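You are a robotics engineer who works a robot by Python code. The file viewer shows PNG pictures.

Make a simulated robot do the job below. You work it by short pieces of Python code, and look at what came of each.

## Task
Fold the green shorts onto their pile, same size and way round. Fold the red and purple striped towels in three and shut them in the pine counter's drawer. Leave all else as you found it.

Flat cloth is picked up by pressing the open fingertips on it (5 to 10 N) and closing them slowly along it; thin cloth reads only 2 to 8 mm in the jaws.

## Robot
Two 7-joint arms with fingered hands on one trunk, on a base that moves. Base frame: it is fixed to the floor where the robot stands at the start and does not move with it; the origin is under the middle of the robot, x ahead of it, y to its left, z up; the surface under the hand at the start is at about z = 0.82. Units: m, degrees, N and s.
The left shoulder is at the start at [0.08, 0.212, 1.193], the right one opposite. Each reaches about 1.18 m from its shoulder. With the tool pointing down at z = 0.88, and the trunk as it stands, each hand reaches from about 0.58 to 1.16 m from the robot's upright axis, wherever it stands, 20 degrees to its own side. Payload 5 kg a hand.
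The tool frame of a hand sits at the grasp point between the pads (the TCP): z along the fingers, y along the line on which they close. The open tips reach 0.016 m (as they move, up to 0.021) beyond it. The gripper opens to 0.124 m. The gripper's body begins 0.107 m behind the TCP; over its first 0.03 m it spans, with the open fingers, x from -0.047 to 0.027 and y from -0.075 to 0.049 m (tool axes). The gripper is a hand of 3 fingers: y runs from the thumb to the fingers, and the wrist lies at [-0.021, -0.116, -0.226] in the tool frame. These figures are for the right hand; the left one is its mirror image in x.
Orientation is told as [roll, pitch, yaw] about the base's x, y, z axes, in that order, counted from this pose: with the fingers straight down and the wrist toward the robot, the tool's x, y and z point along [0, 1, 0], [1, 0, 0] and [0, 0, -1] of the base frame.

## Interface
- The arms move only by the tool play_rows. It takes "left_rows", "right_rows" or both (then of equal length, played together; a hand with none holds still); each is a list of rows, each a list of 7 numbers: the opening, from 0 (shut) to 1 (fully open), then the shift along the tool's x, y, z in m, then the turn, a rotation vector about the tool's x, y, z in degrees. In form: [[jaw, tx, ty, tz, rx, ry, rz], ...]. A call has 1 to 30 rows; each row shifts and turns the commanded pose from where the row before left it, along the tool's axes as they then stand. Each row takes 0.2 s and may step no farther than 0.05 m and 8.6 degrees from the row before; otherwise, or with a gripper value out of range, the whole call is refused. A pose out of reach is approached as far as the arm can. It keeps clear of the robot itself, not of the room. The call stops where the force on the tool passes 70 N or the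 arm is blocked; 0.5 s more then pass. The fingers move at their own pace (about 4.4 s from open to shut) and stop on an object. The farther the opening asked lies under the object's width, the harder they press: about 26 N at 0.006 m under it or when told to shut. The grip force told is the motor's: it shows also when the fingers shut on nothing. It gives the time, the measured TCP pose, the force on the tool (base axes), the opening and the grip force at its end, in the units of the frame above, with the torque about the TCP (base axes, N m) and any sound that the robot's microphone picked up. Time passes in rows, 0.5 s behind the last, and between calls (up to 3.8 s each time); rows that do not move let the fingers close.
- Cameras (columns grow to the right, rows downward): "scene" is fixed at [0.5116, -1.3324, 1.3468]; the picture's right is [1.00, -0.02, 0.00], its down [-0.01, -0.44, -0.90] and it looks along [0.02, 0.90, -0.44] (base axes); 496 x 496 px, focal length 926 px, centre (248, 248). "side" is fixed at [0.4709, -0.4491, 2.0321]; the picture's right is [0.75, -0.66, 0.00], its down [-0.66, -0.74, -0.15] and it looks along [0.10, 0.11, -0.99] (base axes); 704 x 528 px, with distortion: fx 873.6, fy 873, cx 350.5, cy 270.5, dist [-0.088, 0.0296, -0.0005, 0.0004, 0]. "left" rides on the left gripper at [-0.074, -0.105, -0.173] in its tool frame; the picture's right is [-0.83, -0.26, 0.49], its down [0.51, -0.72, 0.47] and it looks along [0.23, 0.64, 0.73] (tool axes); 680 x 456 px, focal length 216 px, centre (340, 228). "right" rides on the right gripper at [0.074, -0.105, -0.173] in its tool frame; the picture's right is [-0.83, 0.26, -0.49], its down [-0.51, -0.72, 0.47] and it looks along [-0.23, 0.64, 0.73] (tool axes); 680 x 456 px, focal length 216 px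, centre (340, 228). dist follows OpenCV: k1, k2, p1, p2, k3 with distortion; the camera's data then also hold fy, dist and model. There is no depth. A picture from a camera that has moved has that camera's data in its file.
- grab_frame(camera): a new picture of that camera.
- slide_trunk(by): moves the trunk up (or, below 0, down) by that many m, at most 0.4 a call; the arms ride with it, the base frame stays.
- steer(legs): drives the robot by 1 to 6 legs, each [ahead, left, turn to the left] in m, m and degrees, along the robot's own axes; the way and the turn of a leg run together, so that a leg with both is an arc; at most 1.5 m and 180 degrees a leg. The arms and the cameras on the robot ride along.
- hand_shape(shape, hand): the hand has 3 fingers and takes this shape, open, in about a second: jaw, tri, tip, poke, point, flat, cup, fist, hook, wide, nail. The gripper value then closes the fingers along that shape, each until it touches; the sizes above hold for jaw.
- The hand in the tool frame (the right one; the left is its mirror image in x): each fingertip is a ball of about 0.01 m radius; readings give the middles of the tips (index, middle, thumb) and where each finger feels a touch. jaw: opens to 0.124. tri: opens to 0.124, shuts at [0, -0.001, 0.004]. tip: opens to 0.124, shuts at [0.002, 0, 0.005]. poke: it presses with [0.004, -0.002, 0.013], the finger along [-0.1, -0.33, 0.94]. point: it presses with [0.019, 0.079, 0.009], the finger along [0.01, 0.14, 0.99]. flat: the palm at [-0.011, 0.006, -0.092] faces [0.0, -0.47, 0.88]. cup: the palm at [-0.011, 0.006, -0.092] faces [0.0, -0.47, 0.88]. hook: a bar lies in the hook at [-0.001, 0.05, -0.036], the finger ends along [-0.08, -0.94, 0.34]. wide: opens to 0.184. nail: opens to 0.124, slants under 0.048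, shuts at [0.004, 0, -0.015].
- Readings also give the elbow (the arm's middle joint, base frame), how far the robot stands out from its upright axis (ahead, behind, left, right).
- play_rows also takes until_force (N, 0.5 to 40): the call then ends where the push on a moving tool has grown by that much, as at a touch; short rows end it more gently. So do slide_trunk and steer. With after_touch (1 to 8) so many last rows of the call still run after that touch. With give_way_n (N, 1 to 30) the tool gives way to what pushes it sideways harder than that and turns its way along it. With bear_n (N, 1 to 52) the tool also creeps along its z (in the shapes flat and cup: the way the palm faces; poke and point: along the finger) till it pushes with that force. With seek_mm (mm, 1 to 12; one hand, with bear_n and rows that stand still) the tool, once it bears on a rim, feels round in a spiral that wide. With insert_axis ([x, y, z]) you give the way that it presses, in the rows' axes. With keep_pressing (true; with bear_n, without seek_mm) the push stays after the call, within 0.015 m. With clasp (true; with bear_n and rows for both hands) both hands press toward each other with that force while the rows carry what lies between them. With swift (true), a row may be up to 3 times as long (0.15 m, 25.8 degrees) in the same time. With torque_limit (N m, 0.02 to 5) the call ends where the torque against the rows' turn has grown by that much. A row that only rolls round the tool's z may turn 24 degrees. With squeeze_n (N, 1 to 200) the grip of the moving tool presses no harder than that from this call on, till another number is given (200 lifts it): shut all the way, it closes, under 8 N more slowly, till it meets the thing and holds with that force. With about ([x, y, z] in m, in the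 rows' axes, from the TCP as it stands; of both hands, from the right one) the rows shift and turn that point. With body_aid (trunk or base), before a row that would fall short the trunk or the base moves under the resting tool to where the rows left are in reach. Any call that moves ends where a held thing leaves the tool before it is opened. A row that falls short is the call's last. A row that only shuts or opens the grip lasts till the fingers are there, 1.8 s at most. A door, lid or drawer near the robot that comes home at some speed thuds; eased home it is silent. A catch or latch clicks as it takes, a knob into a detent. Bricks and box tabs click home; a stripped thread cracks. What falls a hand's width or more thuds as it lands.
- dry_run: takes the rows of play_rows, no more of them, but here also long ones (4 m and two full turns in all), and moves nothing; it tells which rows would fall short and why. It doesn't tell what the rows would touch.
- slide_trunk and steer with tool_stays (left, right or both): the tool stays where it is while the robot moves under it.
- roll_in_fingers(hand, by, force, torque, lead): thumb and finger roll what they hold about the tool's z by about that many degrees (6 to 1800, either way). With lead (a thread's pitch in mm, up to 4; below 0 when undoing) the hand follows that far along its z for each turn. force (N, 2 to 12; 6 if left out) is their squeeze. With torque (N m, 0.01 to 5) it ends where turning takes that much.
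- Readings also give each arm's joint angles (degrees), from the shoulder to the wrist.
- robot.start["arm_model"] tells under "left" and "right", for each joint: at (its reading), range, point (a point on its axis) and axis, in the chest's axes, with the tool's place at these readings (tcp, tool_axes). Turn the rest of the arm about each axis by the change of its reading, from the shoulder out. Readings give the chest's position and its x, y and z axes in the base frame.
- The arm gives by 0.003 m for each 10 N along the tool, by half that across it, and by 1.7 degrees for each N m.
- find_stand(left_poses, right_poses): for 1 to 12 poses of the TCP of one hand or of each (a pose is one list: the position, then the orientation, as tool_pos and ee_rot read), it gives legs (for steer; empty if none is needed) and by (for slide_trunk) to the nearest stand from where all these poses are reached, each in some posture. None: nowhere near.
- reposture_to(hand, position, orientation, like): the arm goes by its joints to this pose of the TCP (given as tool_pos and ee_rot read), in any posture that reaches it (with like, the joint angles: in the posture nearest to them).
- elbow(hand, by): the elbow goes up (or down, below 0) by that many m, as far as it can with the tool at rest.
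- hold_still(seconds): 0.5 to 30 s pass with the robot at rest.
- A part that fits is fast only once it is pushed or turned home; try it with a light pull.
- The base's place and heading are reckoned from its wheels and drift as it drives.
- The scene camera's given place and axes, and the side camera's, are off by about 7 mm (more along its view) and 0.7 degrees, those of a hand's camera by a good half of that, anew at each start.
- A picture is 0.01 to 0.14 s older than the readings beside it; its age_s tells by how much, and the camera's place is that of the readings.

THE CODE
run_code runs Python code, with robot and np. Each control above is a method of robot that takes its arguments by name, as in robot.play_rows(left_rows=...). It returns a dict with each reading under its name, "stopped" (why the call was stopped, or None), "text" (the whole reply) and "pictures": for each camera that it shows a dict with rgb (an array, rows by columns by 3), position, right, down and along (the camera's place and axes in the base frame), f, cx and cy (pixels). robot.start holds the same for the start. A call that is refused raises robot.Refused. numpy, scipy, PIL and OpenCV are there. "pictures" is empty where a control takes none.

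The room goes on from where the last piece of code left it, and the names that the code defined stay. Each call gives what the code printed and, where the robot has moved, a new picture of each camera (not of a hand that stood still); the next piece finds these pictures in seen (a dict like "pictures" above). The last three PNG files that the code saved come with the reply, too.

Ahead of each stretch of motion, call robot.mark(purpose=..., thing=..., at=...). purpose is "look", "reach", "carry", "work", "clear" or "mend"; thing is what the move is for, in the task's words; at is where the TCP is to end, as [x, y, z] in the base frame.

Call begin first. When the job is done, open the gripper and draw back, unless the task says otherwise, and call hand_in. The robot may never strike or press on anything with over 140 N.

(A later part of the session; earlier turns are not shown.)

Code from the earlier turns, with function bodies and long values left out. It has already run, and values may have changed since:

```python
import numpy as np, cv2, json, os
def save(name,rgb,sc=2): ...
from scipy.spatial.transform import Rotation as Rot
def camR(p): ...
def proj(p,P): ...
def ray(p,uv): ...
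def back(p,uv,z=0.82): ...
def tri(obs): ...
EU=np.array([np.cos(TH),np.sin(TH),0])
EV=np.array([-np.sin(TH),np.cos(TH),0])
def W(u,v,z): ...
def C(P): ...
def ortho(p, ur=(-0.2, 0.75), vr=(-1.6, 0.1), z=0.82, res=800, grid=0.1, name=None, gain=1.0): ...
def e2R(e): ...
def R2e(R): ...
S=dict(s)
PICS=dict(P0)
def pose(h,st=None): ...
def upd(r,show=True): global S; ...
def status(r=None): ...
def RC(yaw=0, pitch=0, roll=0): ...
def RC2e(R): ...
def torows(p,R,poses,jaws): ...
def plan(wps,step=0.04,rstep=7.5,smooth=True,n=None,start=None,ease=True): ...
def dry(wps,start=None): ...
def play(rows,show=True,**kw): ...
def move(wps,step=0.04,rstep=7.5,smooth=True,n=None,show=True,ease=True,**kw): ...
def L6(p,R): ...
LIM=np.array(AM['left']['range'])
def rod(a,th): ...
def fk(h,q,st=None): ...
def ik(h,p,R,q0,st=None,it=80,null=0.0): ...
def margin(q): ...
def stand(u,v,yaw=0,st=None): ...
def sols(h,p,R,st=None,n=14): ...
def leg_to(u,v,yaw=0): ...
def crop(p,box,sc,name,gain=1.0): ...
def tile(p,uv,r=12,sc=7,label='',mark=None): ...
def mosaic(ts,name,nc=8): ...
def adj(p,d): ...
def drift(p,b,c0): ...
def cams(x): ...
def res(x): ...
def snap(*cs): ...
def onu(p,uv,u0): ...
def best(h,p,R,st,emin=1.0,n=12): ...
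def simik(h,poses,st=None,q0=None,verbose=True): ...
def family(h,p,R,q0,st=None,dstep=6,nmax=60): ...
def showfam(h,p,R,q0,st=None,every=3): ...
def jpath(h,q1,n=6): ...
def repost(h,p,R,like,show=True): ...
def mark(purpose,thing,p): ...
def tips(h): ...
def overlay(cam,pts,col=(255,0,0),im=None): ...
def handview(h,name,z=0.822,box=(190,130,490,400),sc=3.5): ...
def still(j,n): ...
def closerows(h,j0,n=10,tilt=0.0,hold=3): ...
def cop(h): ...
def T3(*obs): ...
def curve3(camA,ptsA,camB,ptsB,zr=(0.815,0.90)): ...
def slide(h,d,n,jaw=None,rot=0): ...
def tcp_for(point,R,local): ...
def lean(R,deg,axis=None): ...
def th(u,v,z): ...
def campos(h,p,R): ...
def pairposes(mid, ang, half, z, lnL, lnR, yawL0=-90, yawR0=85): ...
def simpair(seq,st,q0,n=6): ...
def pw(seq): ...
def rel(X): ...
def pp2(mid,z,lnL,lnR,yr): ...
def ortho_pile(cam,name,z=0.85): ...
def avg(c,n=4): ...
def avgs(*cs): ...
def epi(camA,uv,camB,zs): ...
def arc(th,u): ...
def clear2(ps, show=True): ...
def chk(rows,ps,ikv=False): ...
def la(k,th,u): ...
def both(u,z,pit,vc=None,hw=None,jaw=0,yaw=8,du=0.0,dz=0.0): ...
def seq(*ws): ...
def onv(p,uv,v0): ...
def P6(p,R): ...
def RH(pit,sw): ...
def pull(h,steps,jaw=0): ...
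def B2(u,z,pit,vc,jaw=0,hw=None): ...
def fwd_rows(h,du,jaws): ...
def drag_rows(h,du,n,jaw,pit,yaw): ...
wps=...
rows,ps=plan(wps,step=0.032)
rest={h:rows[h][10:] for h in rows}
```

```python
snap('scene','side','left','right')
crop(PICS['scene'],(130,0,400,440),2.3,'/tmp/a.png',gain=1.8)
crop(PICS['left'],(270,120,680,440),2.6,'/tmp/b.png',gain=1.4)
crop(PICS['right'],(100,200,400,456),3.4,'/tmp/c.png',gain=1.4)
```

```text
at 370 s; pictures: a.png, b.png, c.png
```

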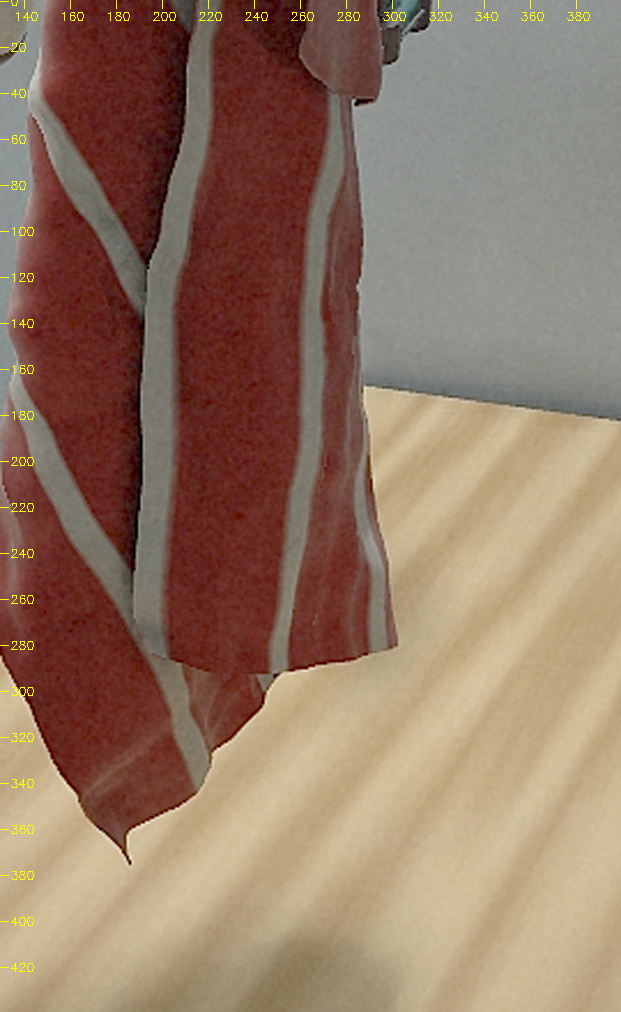

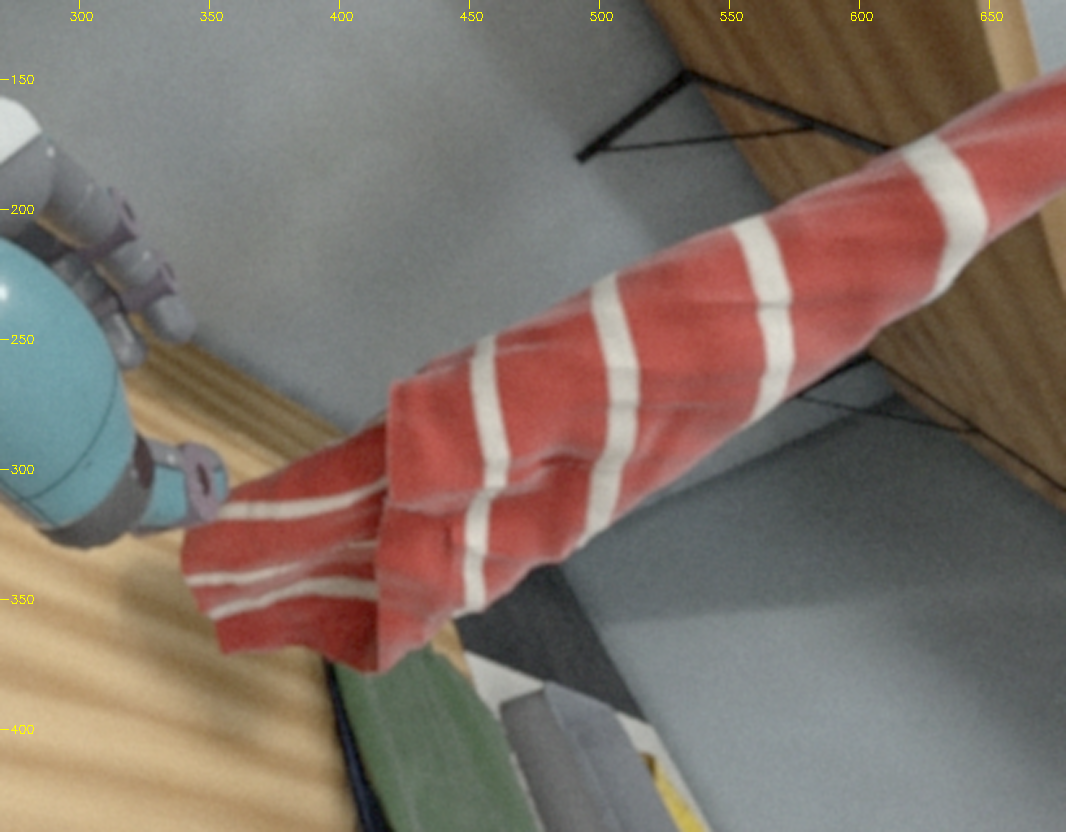

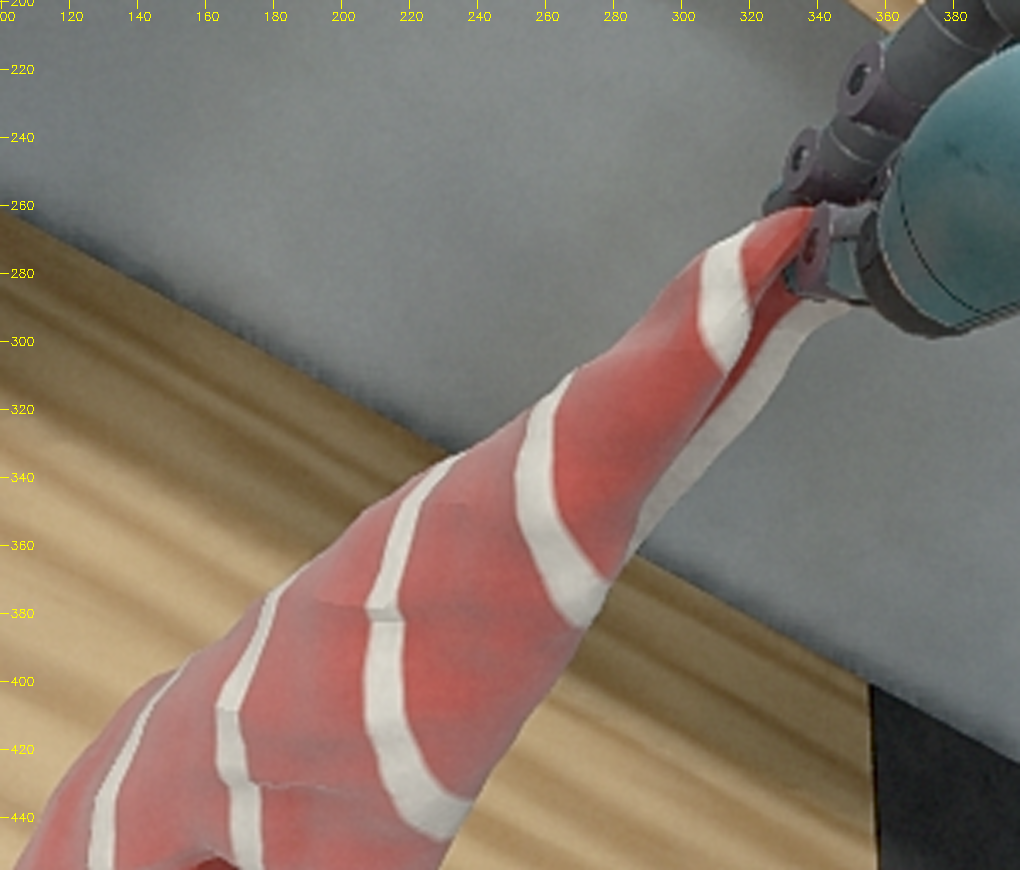

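```python
crop(PICS['scene'],(230,0,330,70),10,'/tmp/a.png',gain=1.9)
crop(PICS['left'],(400,230,500,320),10,'/tmp/b.png',gain=1.3)
crop(PICS['side'],(400,395,580,528),5.5,'/tmp/c.png',gain=1.4)
print('wing',T3(('left',(420,267)),('scene',(293,43))),T3(('left',(420,267)),('scene',(284,45))),T3(('left',(431,262)),('scene',(262,25))))
print('S',T3(('left',(354,370)),('scene',(186,375))))
for uv in [(187,283),(302,280),(186,375)]: print(uv,[onv(PICS['scene'],uv,v).round(3) for v in (-0.72,-0.68,-0.64)])
print(C(PICS['left']['position']).round(3))
epi('left',(420,267),'scene',np.arange(1.18,1.08,-0.01))
```

```text
wing (array([ 0.2614, -0.5651,  1.1602]), array([0.0079, 0.0079])) (array([ 0.2552, -0.5624,  1.1597]), array([0.0042, 0.0042])) (array([ 0.2374, -0.5544,  1.1786]), array([0.0026, 0.0026]))
S (array([ 0.2088, -0.674 ,  0.8742]), array([0.0047, 0.0047]))
(187, 283) [array([ 0.228, -0.72 ,  0.997]), array([ 0.21 , -0.68 ,  0.974]), array([ 0.192, -0.64 ,  0.951])]
(302, 280) [array([ 0.327, -0.72 ,  1.018]), array([ 0.316, -0.68 ,  0.996]), array([ 0.304, -0.64 ,  0.974])]
(186, 375) [array([ 0.225, -0.72 ,  0.906]), array([ 0.206, -0.68 ,  0.877]), array([ 0.188, -0.64 ,  0.848])]
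[ 0.02  -0.301  1.27 ]
    [ 0.205 -0.511  1.18 ] [247.  10.]
    [ 0.226 -0.534  1.17 ] [260.  27.]
    [ 0.246 -0.557  1.16 ] [273.  45.]
    [ 0.267 -0.581  1.15 ] [286.  65.]
    [ 0.288 -0.604  1.14 ] [301.  85.]
    [ 0.308 -0.627  1.13 ] [316. 107.]
    [ 0.329 -0.651  1.12 ] [332. 129.]
    [ 0.349 -0.674  1.11 ] [349. 154.]
    [ 0.37  -0.697  1.1  ] [368. 179.]
    [ 0.39  -0.721  1.09 ] [387. 207.]
at 370 s; pictures: a.png, b.png, c.png
```

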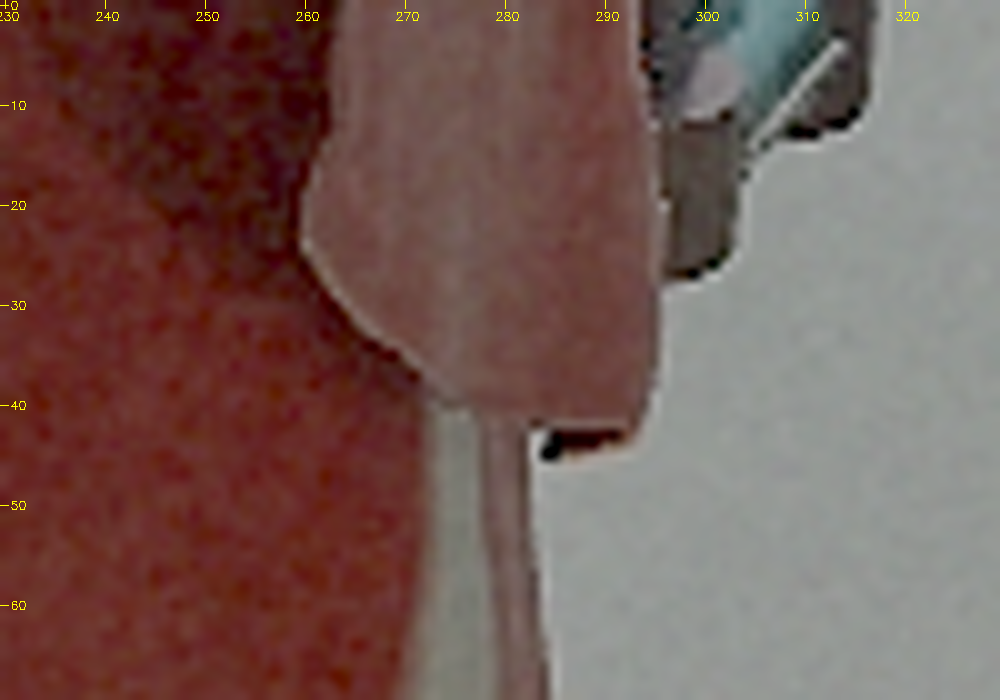

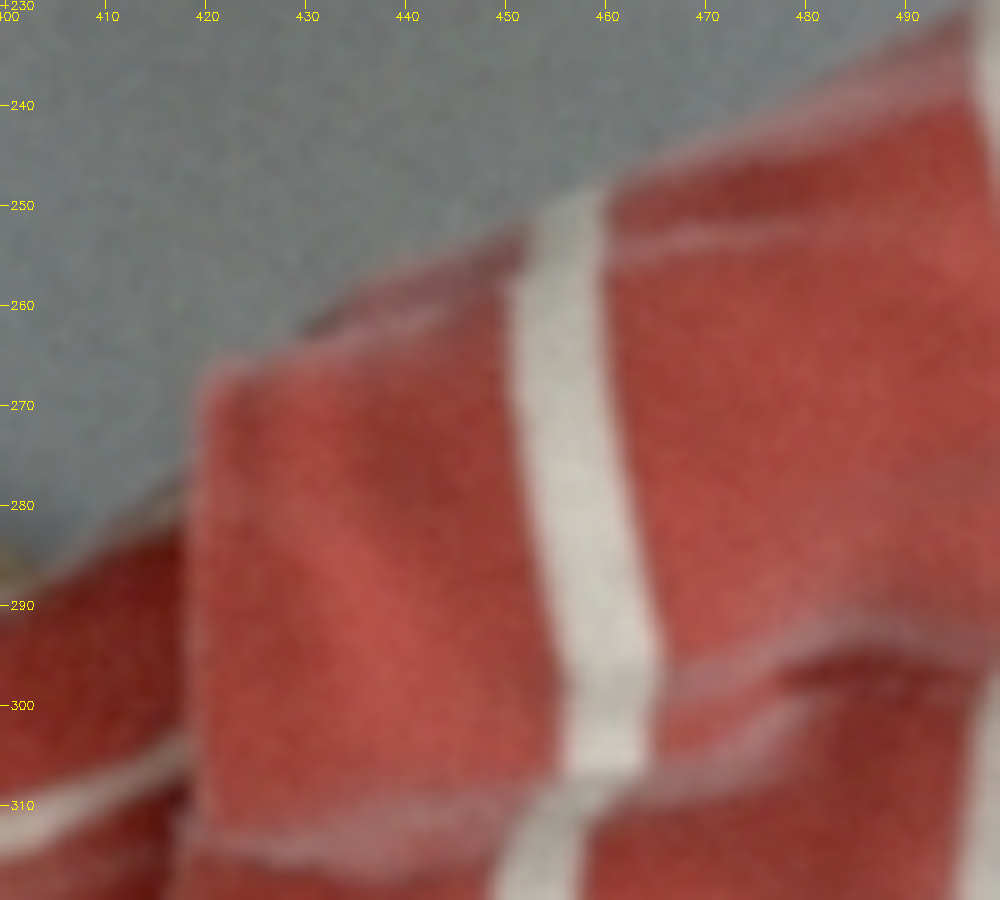

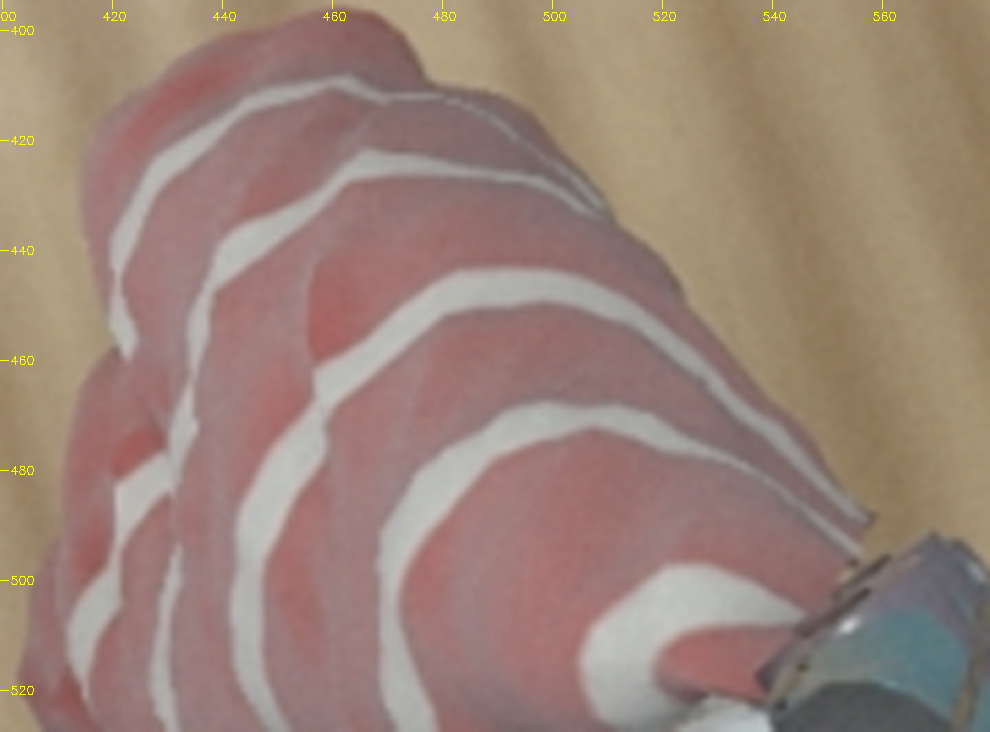

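```python
status()
```

```text
t 368.8 stopped: None base [-0.3968, -0.2886, -20.4]
  L C [ 0.1599 -0.4004  1.1498] rpyC [-71.9   0.   18.1] F [0.2, 0.1, 0.1] open 0.0426 gf 0.0 q [58.8, 32.0, -1.0, 91.8, 70.3, -58.8, 48.7] elb [-0.39 -0.24  0.96]
  R C [ 0.2414 -0.6491  1.4897] rpyC [ -4.6 -32.    7.8] F [-0.2, -0.5, -0.5] open 0.0 gf 26.4 q [124.9, 13.5, -62.0, 71.0, 36.9, -76.4, 43.0] elb [-0.19 -0.99  1.38]
at 370 s; pictures: none, as the robot has not moved
```

```python
avgs('scene','side','left','right')
def up(cam,s=2,name=None,gain=1.0):
    p=PICS[cam]; H,Wd=p['rgb'].shape[:2]
    return crop(p,(0,0,Wd,H),s,name or cam+'_u.png',gain)
up('scene',2); up('side',1.6); up('left',2)
```

```text
(wps, step=0.04, rstep=7.5, smooth=True, n=None, start=None, ease=True)
at 376 s; pictures: scene_u.png, side_u.png, left_u.png
```

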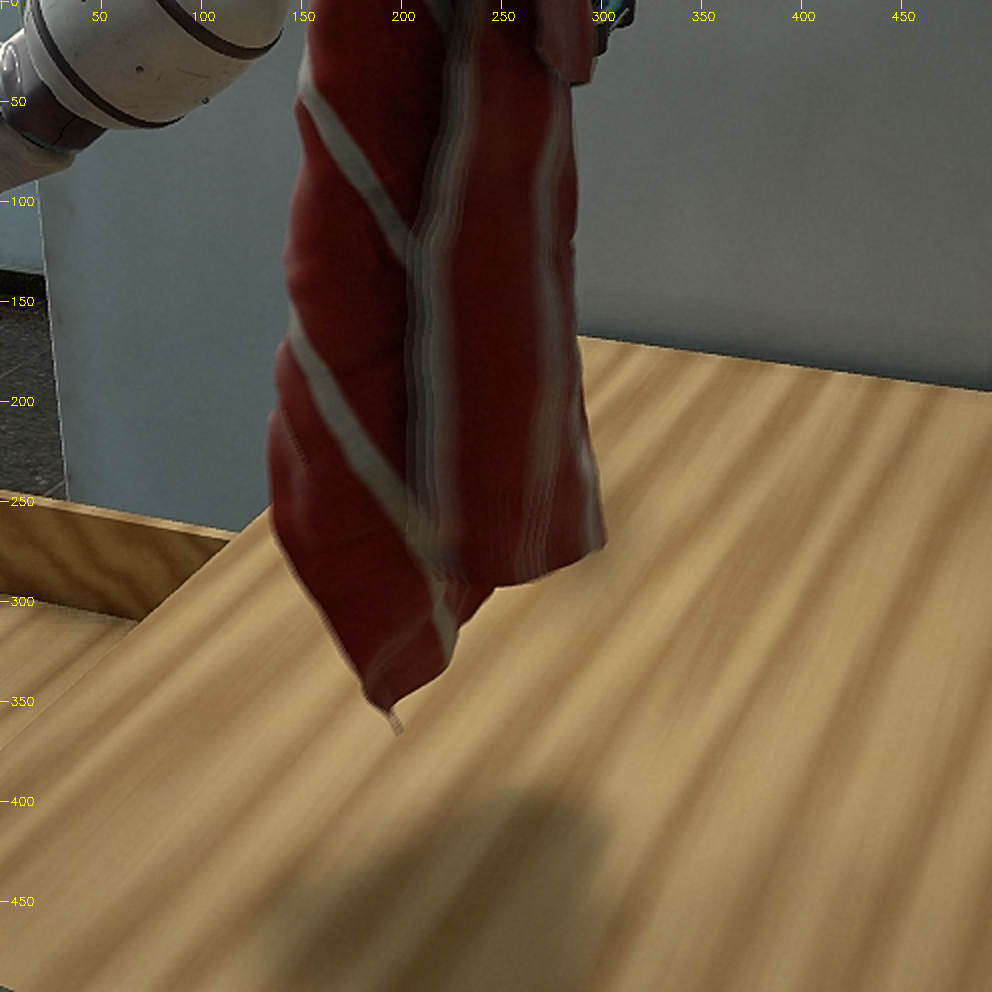

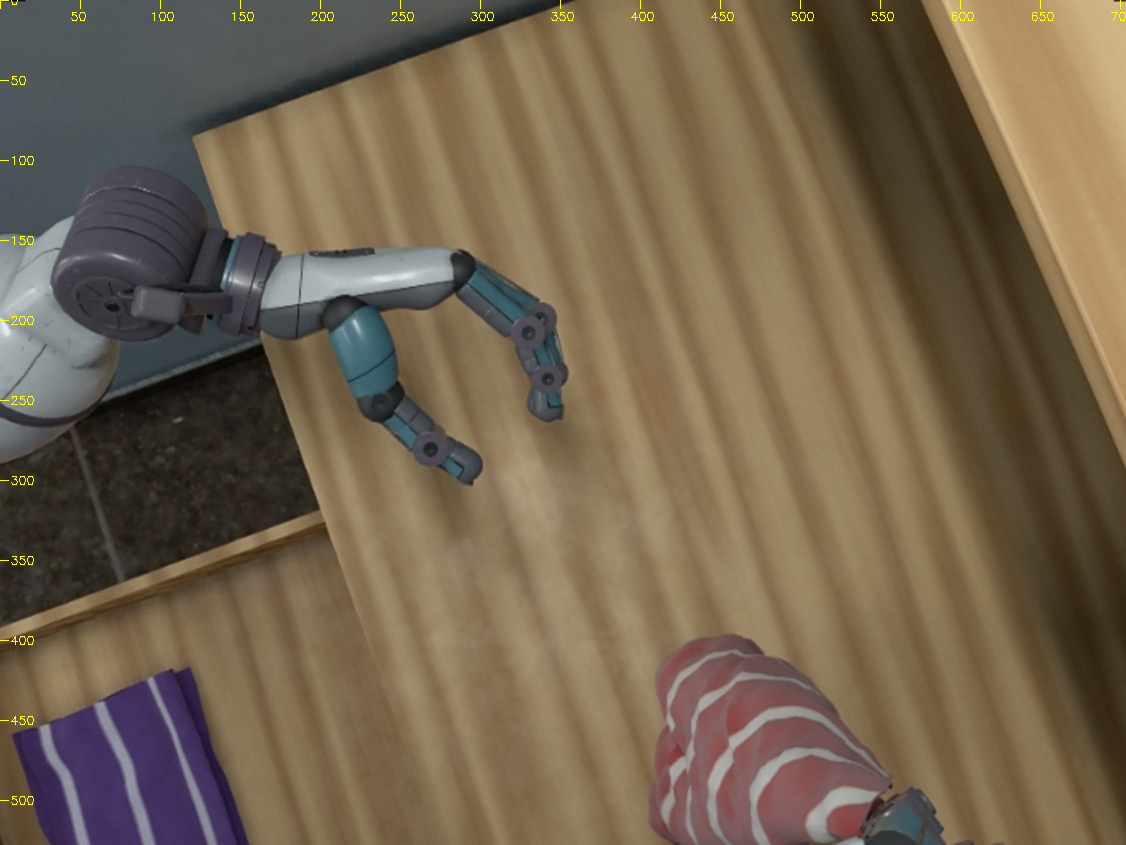

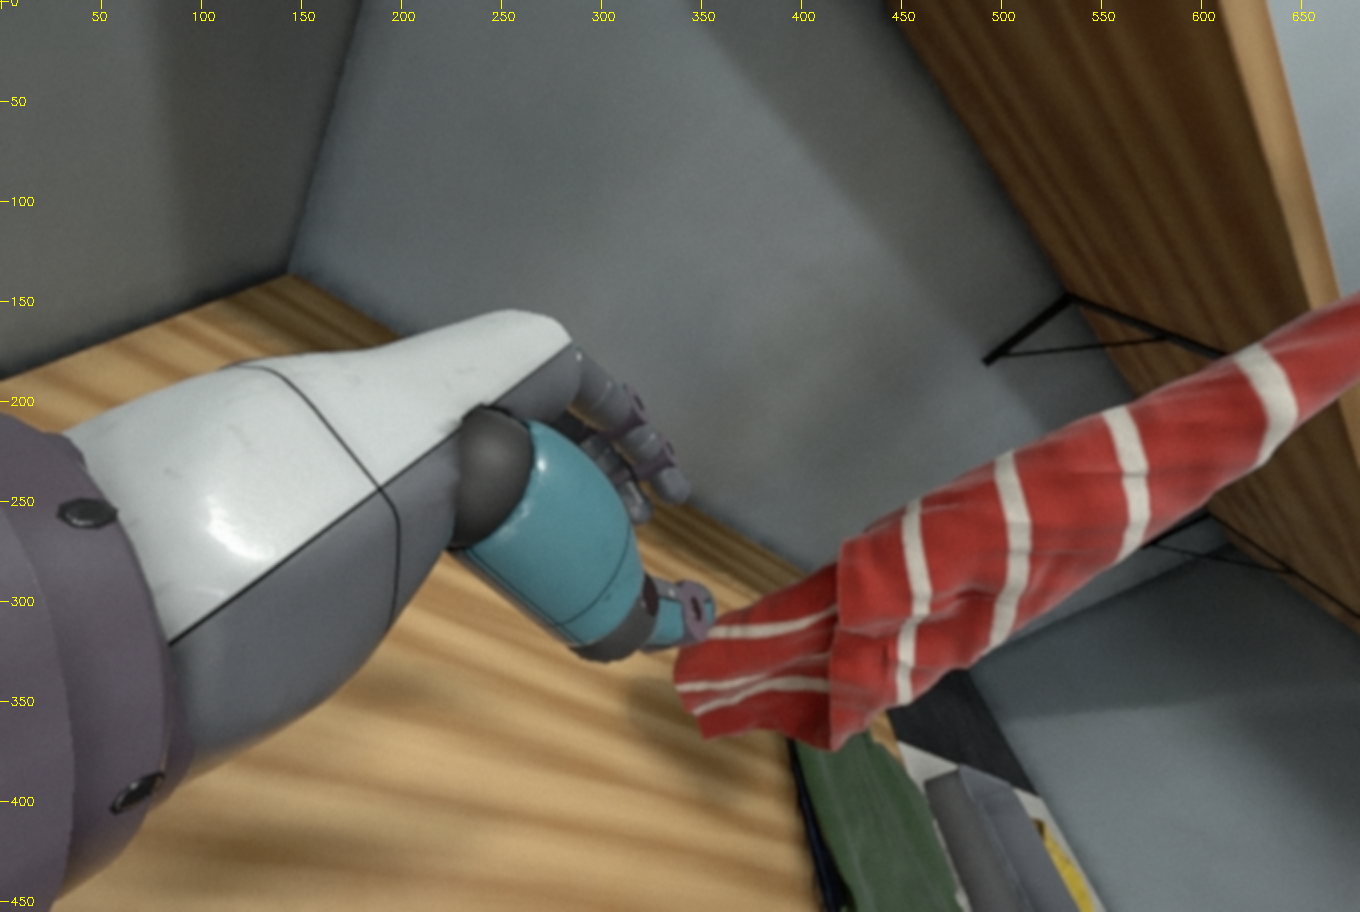

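```python
snap()
crop(PICS['scene'],(120,0,340,160),5,'a.png',1.6)
crop(PICS['right'],(0,0,680,456),2,'b.png',1.2)
crop(PICS['side'],(380,370,620,528),5,'c.png',1.0)
```

```text
at 379 s; pictures: a.png, b.png, c.png
```

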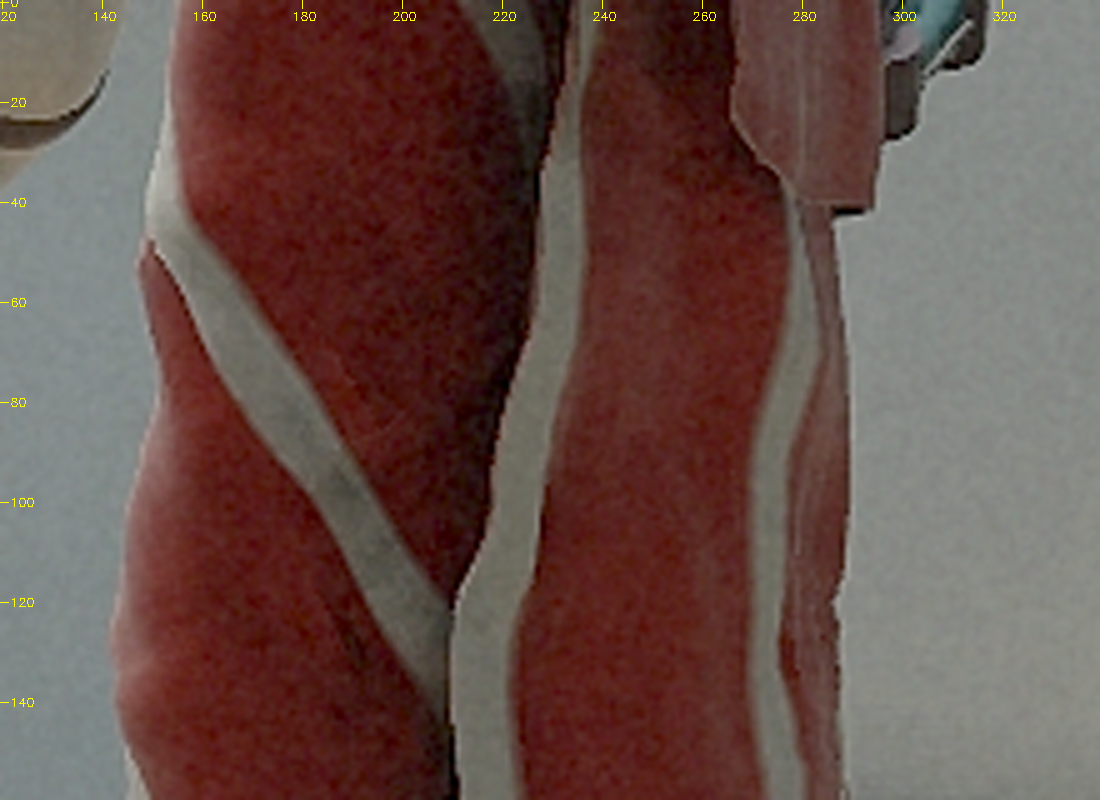

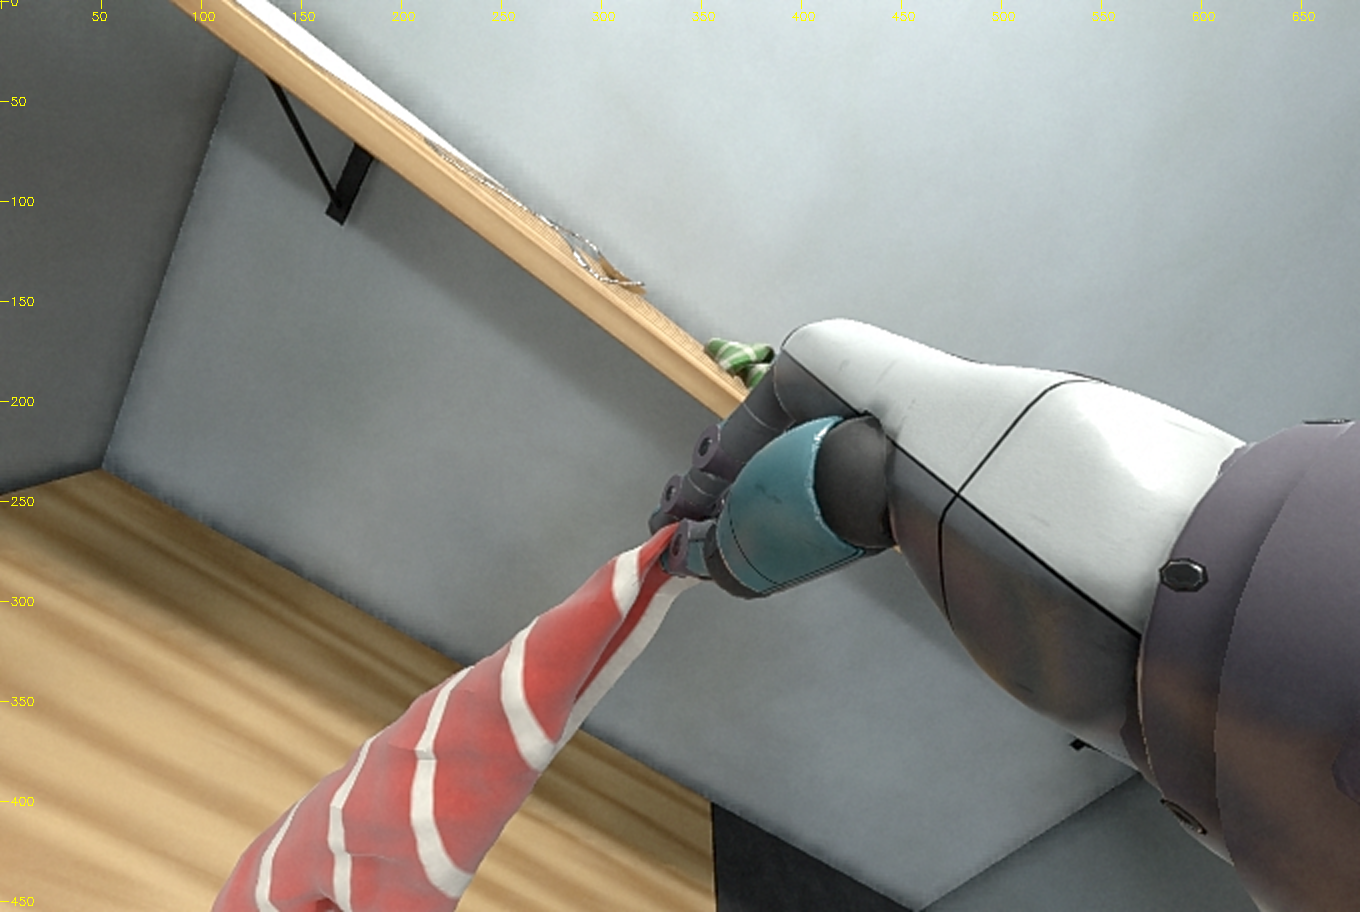

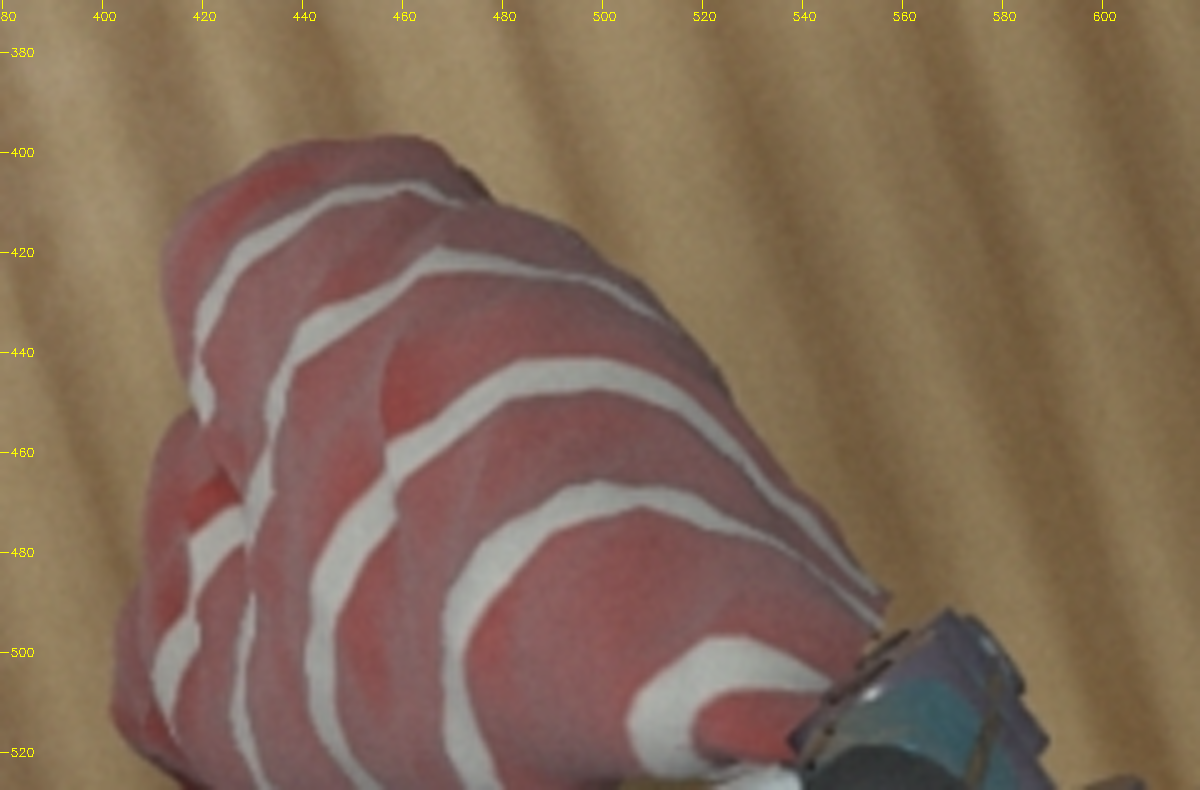

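```python
print(C(PICS['scene']['position']),C(PICS['side']['position']),C(PICS['left']['position']),C(PICS['right']['position']))
for uv in [(266,0),(266,22),(278,40),(294,41),(296,0)]:
    print(uv)
    for v in (-0.60,-0.63,-0.66,-0.69,-0.72):
        X=onv(PICS['scene'],uv,v); print('   ',X.round(3),proj(PICS['side'],W(*X)).round(0),proj(PICS['left'],W(*X)).round(0),proj(PICS['right'],W(*X)).round(0))
crop(PICS['left'],(320,180,620,400),4,'a.png',1.2)
```

```text
[ 0.5079 -1.3398  1.3555] [ 0.1538 -0.5413  2.0359] [ 0.0205 -0.301   1.2699] [ 0.0516 -0.5916  1.5763]
(266, 0)
    [ 0.254 -0.6    1.208] [476. 425.] [461. 258.] [183. 388.]
    [ 0.265 -0.63   1.214] [499. 452.] [471. 259.] [209. 389.]
    [ 0.275 -0.66   1.22 ] [523. 479.] [481. 261.] [234. 389.]
    [ 0.285 -0.69   1.226] [547. 507.] [489. 262.] [256. 389.]
    [ 0.296 -0.72   1.232] [571. 535.] [497. 263.] [276. 389.]
(266, 22)
    [ 0.255 -0.6    1.19 ] [474. 425.] [450. 264.] [177. 396.]
    [ 0.265 -0.63   1.197] [496. 451.] [461. 265.] [204. 395.]
    [ 0.275 -0.66   1.203] [520. 477.] [472. 266.] [228. 395.]
    [ 0.285 -0.69   1.21 ] [543. 505.] [481. 267.] [251. 394.]
    [ 0.296 -0.72   1.217] [567. 532.] [489. 268.] [271. 394.]
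(278, 40)
    [ 0.265 -0.6    1.176] [482. 420.] [440. 264.] [179. 393.]
    [ 0.275 -0.63   1.183] [504. 446.] [452. 265.] [204. 393.]
    [ 0.285 -0.66   1.19 ] [527. 472.] [462. 266.] [228. 393.]
    [ 0.295 -0.69   1.198] [550. 499.] [472. 267.] [249. 392.]
    [ 0.305 -0.72   1.205] [573. 527.] [481. 268.] [270. 392.]
(294, 41)
    [ 0.279 -0.6    1.176] [496. 415.] [437. 258.] [186. 383.]
    [ 0.289 -0.63   1.183] [517. 441.] [448. 259.] [210. 384.]
    [ 0.298 -0.66   1.19 ] [539. 468.] [459. 261.] [232. 384.]
    [ 0.307 -0.69   1.198] [562. 495.] [469. 262.] [253. 385.]
    [ 0.317 -0.72   1.205] [585. 522.] [478. 263.] [272. 385.]
(296, 0)
    [ 0.28 -0.6   1.21] [502. 415.] [454. 246.] [196. 370.]
    [ 0.29  -0.63   1.216] [525. 442.] [464. 248.] [220. 371.]
    [ 0.299 -0.66   1.222] [547. 470.] [474. 251.] [242. 373.]
    [ 0.308 -0.69   1.227] [570. 498.] [483. 253.] [262. 374.]
    [ 0.317 -0.72   1.233] [594. 526.] [491. 255.] [281. 375.]
at 379 s; pictures: a.png
```

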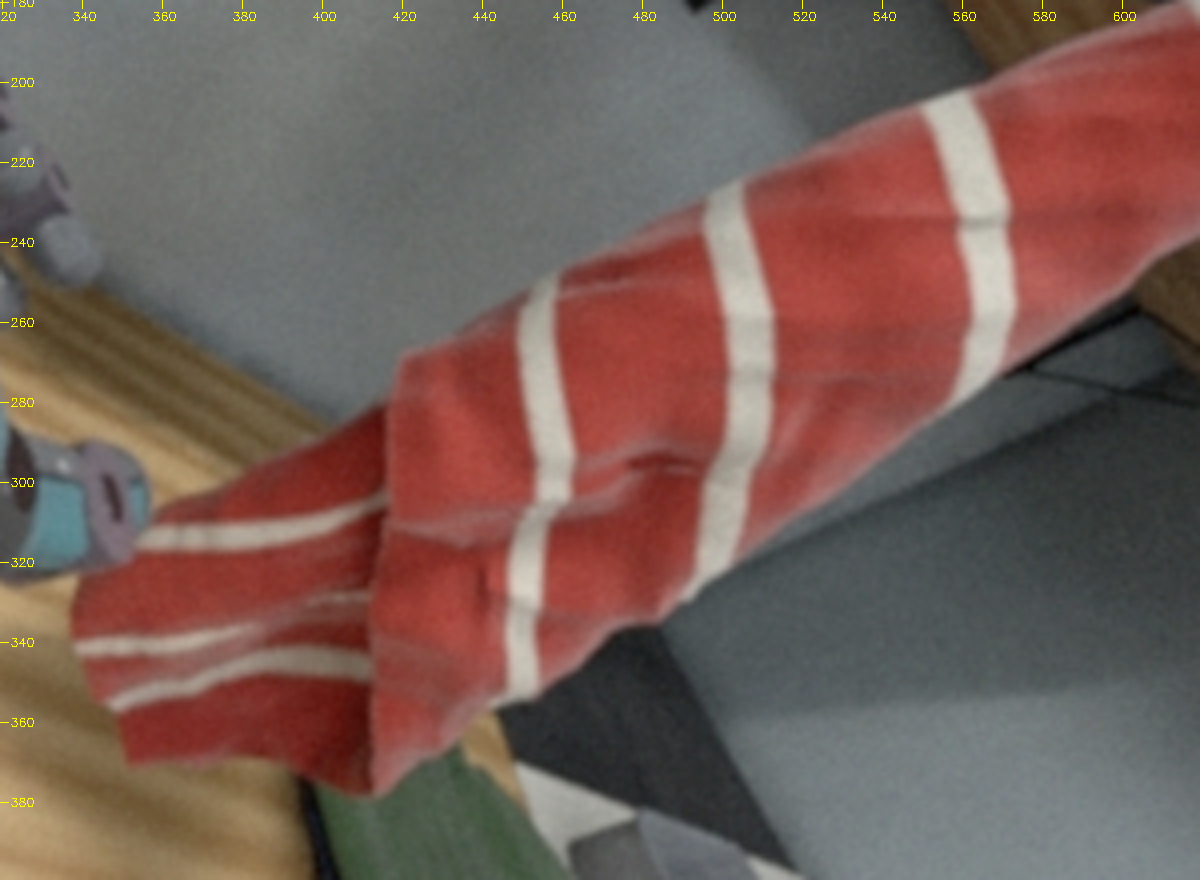

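```python
print(LIM)
pR,RR0=pose('right')
def Rz(a): return Rot.from_euler('z',a,degrees=True).as_matrix()
def cvec(d): return np.array([d@EU,d@EV,d[2]])
# path: twist th about vertical, with tilt (pitch, roll) interpolated
def trypath(yaw1,pit1,rol1,c1,n=24,verbose=False):
    q=np.array(S['right_joint angles'],float); c0=C(pR); worst=0; qs=[]
    for s in np.linspace(0,1,n+1)[1:]:
        R=RC(7.8+(yaw1-7.8)*s,-32+(pit1+32)*s,-4.6+(rol1+4.6)*s); p=W(*(c0+(np.array(c1)-c0)*s))
        q,e=ik('right',p,R,q,it=40,null=0.0); worst=max(worst,e); qs.append(q)
    pts=fk('right',q)[2]
    return worst,q.round(0),C(pts[3]).round(2),C(pts[5]).round(2)
for yaw1 in (120,160,190):
    for pit1 in (-10,15,40,65):
        for rol1 in (-60,-30,0,30):
            w,q,el,wr=trypath(yaw1,pit1,rol1,(0.2,-0.62,1.48))
            if w<0.02: print(yaw1,pit1,rol1,round(w,3),q,el,wr)
```

```text
[[ -66.  170.]
 [ -23.  147.]
 [-147.  147.]
 [   2.  144.]
 [-164.  164.]
 [-115.  115.]
 [-172.  172.]]
120 -10 -60 0.0 [115.  16. -43.  63. 102. -66. -91.] [-0.18 -1.02  1.31] [ 0.11 -0.83  1.59]
120 -10 -30 0.01 [ 138.   -6.  -42.    2.  100.  -98. -102.] [-0.23 -0.84  1.49] [ 0.18 -0.8   1.66]
120 15 -60 0.0 [121.  15. -50.  63.  92. -75. -98.] [-0.18 -1.01  1.36] [ 0.08 -0.78  1.64]
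120 15 -30 0.003 [ 140.  -10.  -50.    6.   87.  -98. -107.] [-0.24 -0.8   1.51] [ 0.14 -0.72  1.71]
120 40 -60 0.0 [ 126.   14.  -59.   66.   81.  -80. -105.] [-0.19 -0.99  1.4 ] [ 0.04 -0.72  1.66]
120 65 -60 0.0 [ 130.   13.  -68.   71.   69.  -84. -111.] [-0.19 -0.98  1.42] [ 0.01 -0.65  1.64]
160 15 -60 0.012 [ 131.   -0.  -40.   16.  105. -106. -150.] [-0.2  -0.89  1.44] [ 0.2  -0.82  1.63]
160 40 -60 0.0 [ 125.    8.  -46.   43.   98.  -96. -154.] [-0.18 -0.95  1.39] [ 0.14 -0.8   1.66]
160 65 -60 0.0 [ 123.   15.  -53.   64.   88.  -85. -158.] [-0.18 -1.01  1.37] [ 0.07 -0.77  1.64]
at 379 s; pictures: none, as the robot has not moved
```

```python
g0=RR0.T@np.array([0,0,-1.]); print('g0',g0.round(2))
def Rtw(th,phi,beta,s=1.0):
    ph,b=np.radians(phi),np.radians(beta); g=np.array([np.sin(ph)*np.cos(b),np.sin(b),np.cos(ph)*np.cos(b)])
    ax=np.cross(g,g0); n=np.linalg.norm(ax); sw=Rot.from_rotvec(ax/max(n,1e-9)*np.arctan2(n,g@g0)*s).as_matrix()
    return Rz(th*s)@RR0@sw
def tryR(th,phi,beta,c1,n=16):
    q=np.array(S['right_joint angles'],float); c0=C(pR); worst=0
    for s in np.linspace(0,1,n+1)[1:]:
        q,e=ik('right',W(*(c0+(np.array(c1)-c0)*s)),Rtw(th,phi,beta,s),q,it=30); worst=max(worst,e)
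    pts=fk('right',q)[2]
    return worst,q.round(0),C(pts[3]).round(2),C(pts[5]).round(2)
for c1 in [(0.22,-0.6,1.46),(0.12,-0.6,1.45)]:
  print(c1)
  for phi in (5,30,55,75):
    for beta in (-20,0,20,40):
        best=None
        for th in (80,100,120,140,160,180):
            r=tryR(th,phi,beta,c1)
            if r[0]<0.004 and r[1][3]>15: best=(th,)+r[1:]
            else: break
        print('  ',phi,beta,best)
```

```text
g0 [ 0.07 -0.53  0.85]
(0.22, -0.6, 1.46)
   5 -20 None
   5 0 None
   5 20 None
   5 40 None
   30 -20 (80, array([122.,   8., -45.,  44.,  97., -75., -66.]), array([-0.18, -0.95,  1.37]), array([ 0.16, -0.79,  1.61]))
   30 0 (80, array([129.,   2., -52.,  37.,  87., -83., -67.]), array([-0.19, -0.9 ,  1.42]), array([ 0.14, -0.72,  1.67]))
   30 20 (80, array([138., -10., -58.,  16.,  77., -89., -75.]), array([-0.23, -0.8 ,  1.48]), array([ 0.13, -0.64,  1.69]))
   30 40 None
   55 -20 (100, array([ 118.,    7.,  -38.,   39.,  113.,  -80., -104.]), array([-0.17, -0.95,  1.34]), array([ 0.2 , -0.83,  1.56]))
   55 0 (100, array([ 120.,   10.,  -46.,   51.,  100.,  -75., -100.]), array([-0.18, -0.97,  1.35]), array([ 0.14, -0.79,  1.61]))
   55 20 (120, array([ 124.,    7.,  -49.,   45.,   95.,  -85., -118.]), array([-0.18, -0.94,  1.39]), array([ 0.14, -0.76,  1.64]))
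   55 40 (160, array([ 128.,    2.,  -47.,   32.,   95.,  -98., -159.]), array([-0.19, -0.9 ,  1.42]), array([ 0.16, -0.76,  1.65]))
   75 -20 (100, array([ 110.,    9.,  -34.,   46.,  123.,  -73., -121.]), array([-0.17, -0.97,  1.28]), array([ 0.2 , -0.85,  1.49]))
   75 0 (120, array([ 119.,    5.,  -36.,   31.,  118.,  -89., -141.]), array([-0.17, -0.93,  1.35]), array([ 0.22, -0.84,  1.54]))
   75 20 (140, array([ 124.,    3.,  -39.,   25.,  111.,  -96., -160.]), array([-0.18, -0.91,  1.39]), array([ 0.21, -0.83,  1.57]))
   75 40 (160, array([ 122.,    6.,  -42.,   36.,  104.,  -94., -170.]), array([-0.18, -0.93,  1.37]), array([ 0.19, -0.81,  1.59]))
(0.12, -0.6, 1.45)
   5 -20 (100, array([ 125.,    2.,  -41.,   31.,  108., -100.,  -62.]), array([-0.18, -0.9 ,  1.4 ]), array([ 0.18, -0.78,  1.62]))
   5 0 (80, array([128.,   3., -50.,  42.,  92., -98., -42.]), array([-0.19, -0.91,  1.42]), array([ 0.12, -0.72,  1.68]))
   5 20 None
   5 40 None
   30 -20 (120, array([ 125.,    1.,  -39.,   27.,  115., -106.,  -94.]), array([-0.18, -0.9 ,  1.4 ]), array([ 0.19, -0.79,  1.6 ]))
   30 0 (120, array([ 126.,    4.,  -46.,   42.,  104., -102.,  -93.]), array([-0.18, -0.92,  1.4 ]), array([ 0.14, -0.75,  1.66]))
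   30 20 (140, array([ 129.,    2.,  -50.,   42.,   97., -109., -112.]), array([-0.19, -0.9 ,  1.42]), array([ 0.11, -0.7 ,  1.68]))
   30 40 (160, array([ 127.,    6.,  -53.,   57.,   91., -107., -127.]), array([-0.19, -0.93,  1.41]), array([ 0.05, -0.68,  1.68]))
   55 -20 (120, array([ 114.,    8.,  -36.,   47.,  123.,  -93., -105.]), array([-0.17, -0.96,  1.3 ]), array([ 0.18, -0.83,  1.55]))
   55 0 (140, array([ 121.,    4.,  -39.,   37.,  117., -107., -126.]), array([-0.18, -0.92,  1.37]), array([ 0.18, -0.8 ,  1.6 ]))
   55 20 (160, array([ 123.,    4.,  -42.,   39.,  110., -111., -146.]), array([-0.18, -0.92,  1.38]), array([ 0.16, -0.78,  1.63]))
   55 40 (180, array([ 121.,    8.,  -44.,   51.,  104., -108., -161.]), array([-0.18, -0.95,  1.37]), array([ 0.12, -0.77,  1.64]))
   75 -20 (120, array([ 107.,    9.,  -32.,   51.,  131.,  -89., -120.]), array([-0.17, -0.97,  1.25]), array([ 0.19, -0.84,  1.48]))
   75 0 (140, array([ 114.,    6.,  -34.,   41.,  126., -103., -139.]), array([-0.17, -0.94,  1.31]), array([ 0.2 , -0.83,  1.53]))
   75 20 (160, array([ 118.,    6.,  -37.,   39.,  120., -109., -158.]), array([-0.17, -0.94,  1.34]), array([ 0.19, -0.82,  1.56]))
   75 40 (160, array([ 113.,   16.,  -42.,   68.,  107.,  -89., -152.]), array([-0.18, -1.02,  1.29]), array([ 0.09, -0.81,  1.59]))
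at 379 s; pictures: none, as the robot has not moved
```

```python
pL,RL0=pose('left')
for c1 in [(0.22,-0.55,1.14),(0.12,-0.55,1.13),(0.12,-0.68,1.13)]:
  for rol in (-60,-80,-105):
    q=np.array(S['left_joint angles'],float); out=[]
    for s in np.linspace(0,1,6)[1:]: q,e=ik('left',pL+(W(*c1)-pL)*s,RC(18,0,-72+(rol+72)*s),q)
    for yaw in range(10,-81,-10):
        q,e=ik('left',W(*c1),RC(yaw,0,rol),q)
        if e>0.003: break
        out.append((yaw,q.round(0),C(fk('left',q)[2][3]).round(2)))
    print(c1,rol,out[-2],out[-1])
```

```text
(0.22, -0.55, 1.14) -60 (-20, array([ 86.,  21., -18.,  54.,  88., -81.,  10.]), array([-0.24, -0.33,  1.1 ])) (-30, array([ 94.,  18., -20.,  37.,  91., -89.,  -3.]), array([-0.21, -0.36,  1.15]))
(0.22, -0.55, 1.14) -80 (-20, array([ 83.,  18., -11.,  47.,  99., -80.,  11.]), array([-0.24, -0.35,  1.07])) (-30, array([ 95.,  15., -14.,  24., 100., -92.,  -2.]), array([-0.2 , -0.37,  1.16]))
(0.22, -0.55, 1.14) -105 (-20, array([ 78.,  12.,  -1.,  43., 109., -80.,  15.]), array([-0.25, -0.39,  1.04])) (-30, array([ 96.,  11.,  -4.,   9., 109., -95.,   1.]), array([-0.2 , -0.4 ,  1.16]))
(0.12, -0.55, 1.13) -60 (-50, array([  90.,   20.,  -23.,   47.,  100., -104.,   -6.]), array([-0.23, -0.34,  1.12])) (-60, array([  97.,   16.,  -27.,   30.,  100., -113.,  -17.]), array([-0.2 , -0.38,  1.18]))
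(0.12, -0.55, 1.13) -80 (-40, array([ 81.,  20., -15.,  51., 108., -97.,   9.]), array([-0.26, -0.33,  1.06])) (-50, array([  89.,   17.,  -19.,   35.,  109., -107.,    0.]), array([-0.22, -0.36,  1.12]))
(0.12, -0.55, 1.13) -105 (-40, array([ 75.,  15.,  -7.,  48., 118., -96.,  20.]), array([-0.27, -0.37,  1.02])) (-50, array([  84.,   13.,  -10.,   31.,  118., -108.,   14.]), array([-0.23, -0.39,  1.08]))
(0.12, -0.68, 1.13) -60 (-50, array([ 88.,  14., -27.,  52.,  99., -96.,   0.]), array([-0.22, -0.39,  1.1 ])) (-60, array([  95.,    9.,  -29.,   37.,  100., -104.,  -11.]), array([-0.19, -0.43,  1.15]))
(0.12, -0.68, 1.13) -80 (-50, array([ 86.,  11., -23.,  43., 109., -98.,   5.]), array([-0.22, -0.41,  1.09])) (-60, array([  98.,    5.,  -27.,   18.,  109., -110.,   -8.]), array([-0.18, -0.46,  1.18]))
(0.12, -0.68, 1.13) -105 (-40, array([ 73.,  10., -14.,  54., 118., -85.,  20.]), array([-0.27, -0.42,  1.  ])) (-50, array([ 81.,   7., -16.,  39., 120., -97.,  16.]), array([-0.23, -0.44,  1.05]))
at 379 s; pictures: none, as the robot has not moved
```

```python
c0=C(pR); c1=np.array([0.135,-0.615,1.475])
wp=[(W(*(c0+(c1-c0)*s)),Rtw(115,48,-8,s),0) for s in (0.25,0.5,0.75,1.0)]
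rows,ps=plan({'right':wp},rstep=6.5); chk(rows,ps,True)
print(RC2e(wp[-1][1]))
```

```text
21 rows: ['every row is in reach']
min hand clearance 0.346
    r [125.  14. -62.  72.  39. -75.  40.] 0.0 [-0.19 -1.    1.38]
    r [123.  18. -58.  73.  57. -66.  13.] 0.0 [-0.19 -1.03  1.37]
    r [122.  19. -54.  70.  75. -64. -18.] 0.0 [-0.19 -1.04  1.36]
    r [120.  17. -49.  66.  92. -69. -49.] 0.0 [-0.18 -1.03  1.35]
    r [119.  14. -44.  59. 104. -79. -77.] 0.0 [-0.18 -1.    1.34]
    r [119.  10. -40.  51. 112. -91. -99.] 0.0 [-0.18 -0.97  1.35]
    r [119.  10. -40.  51. 112. -91. -99.] 0.0 [-0.18 -0.97  1.35]
right q end [119.  10. -40.  51. 112. -91. -99.] elbow v -1.04 -0.97 zmin 1.34 err 0.0
[-48.      -8.     138.6433]
at 379 s; pictures: scene, side
```

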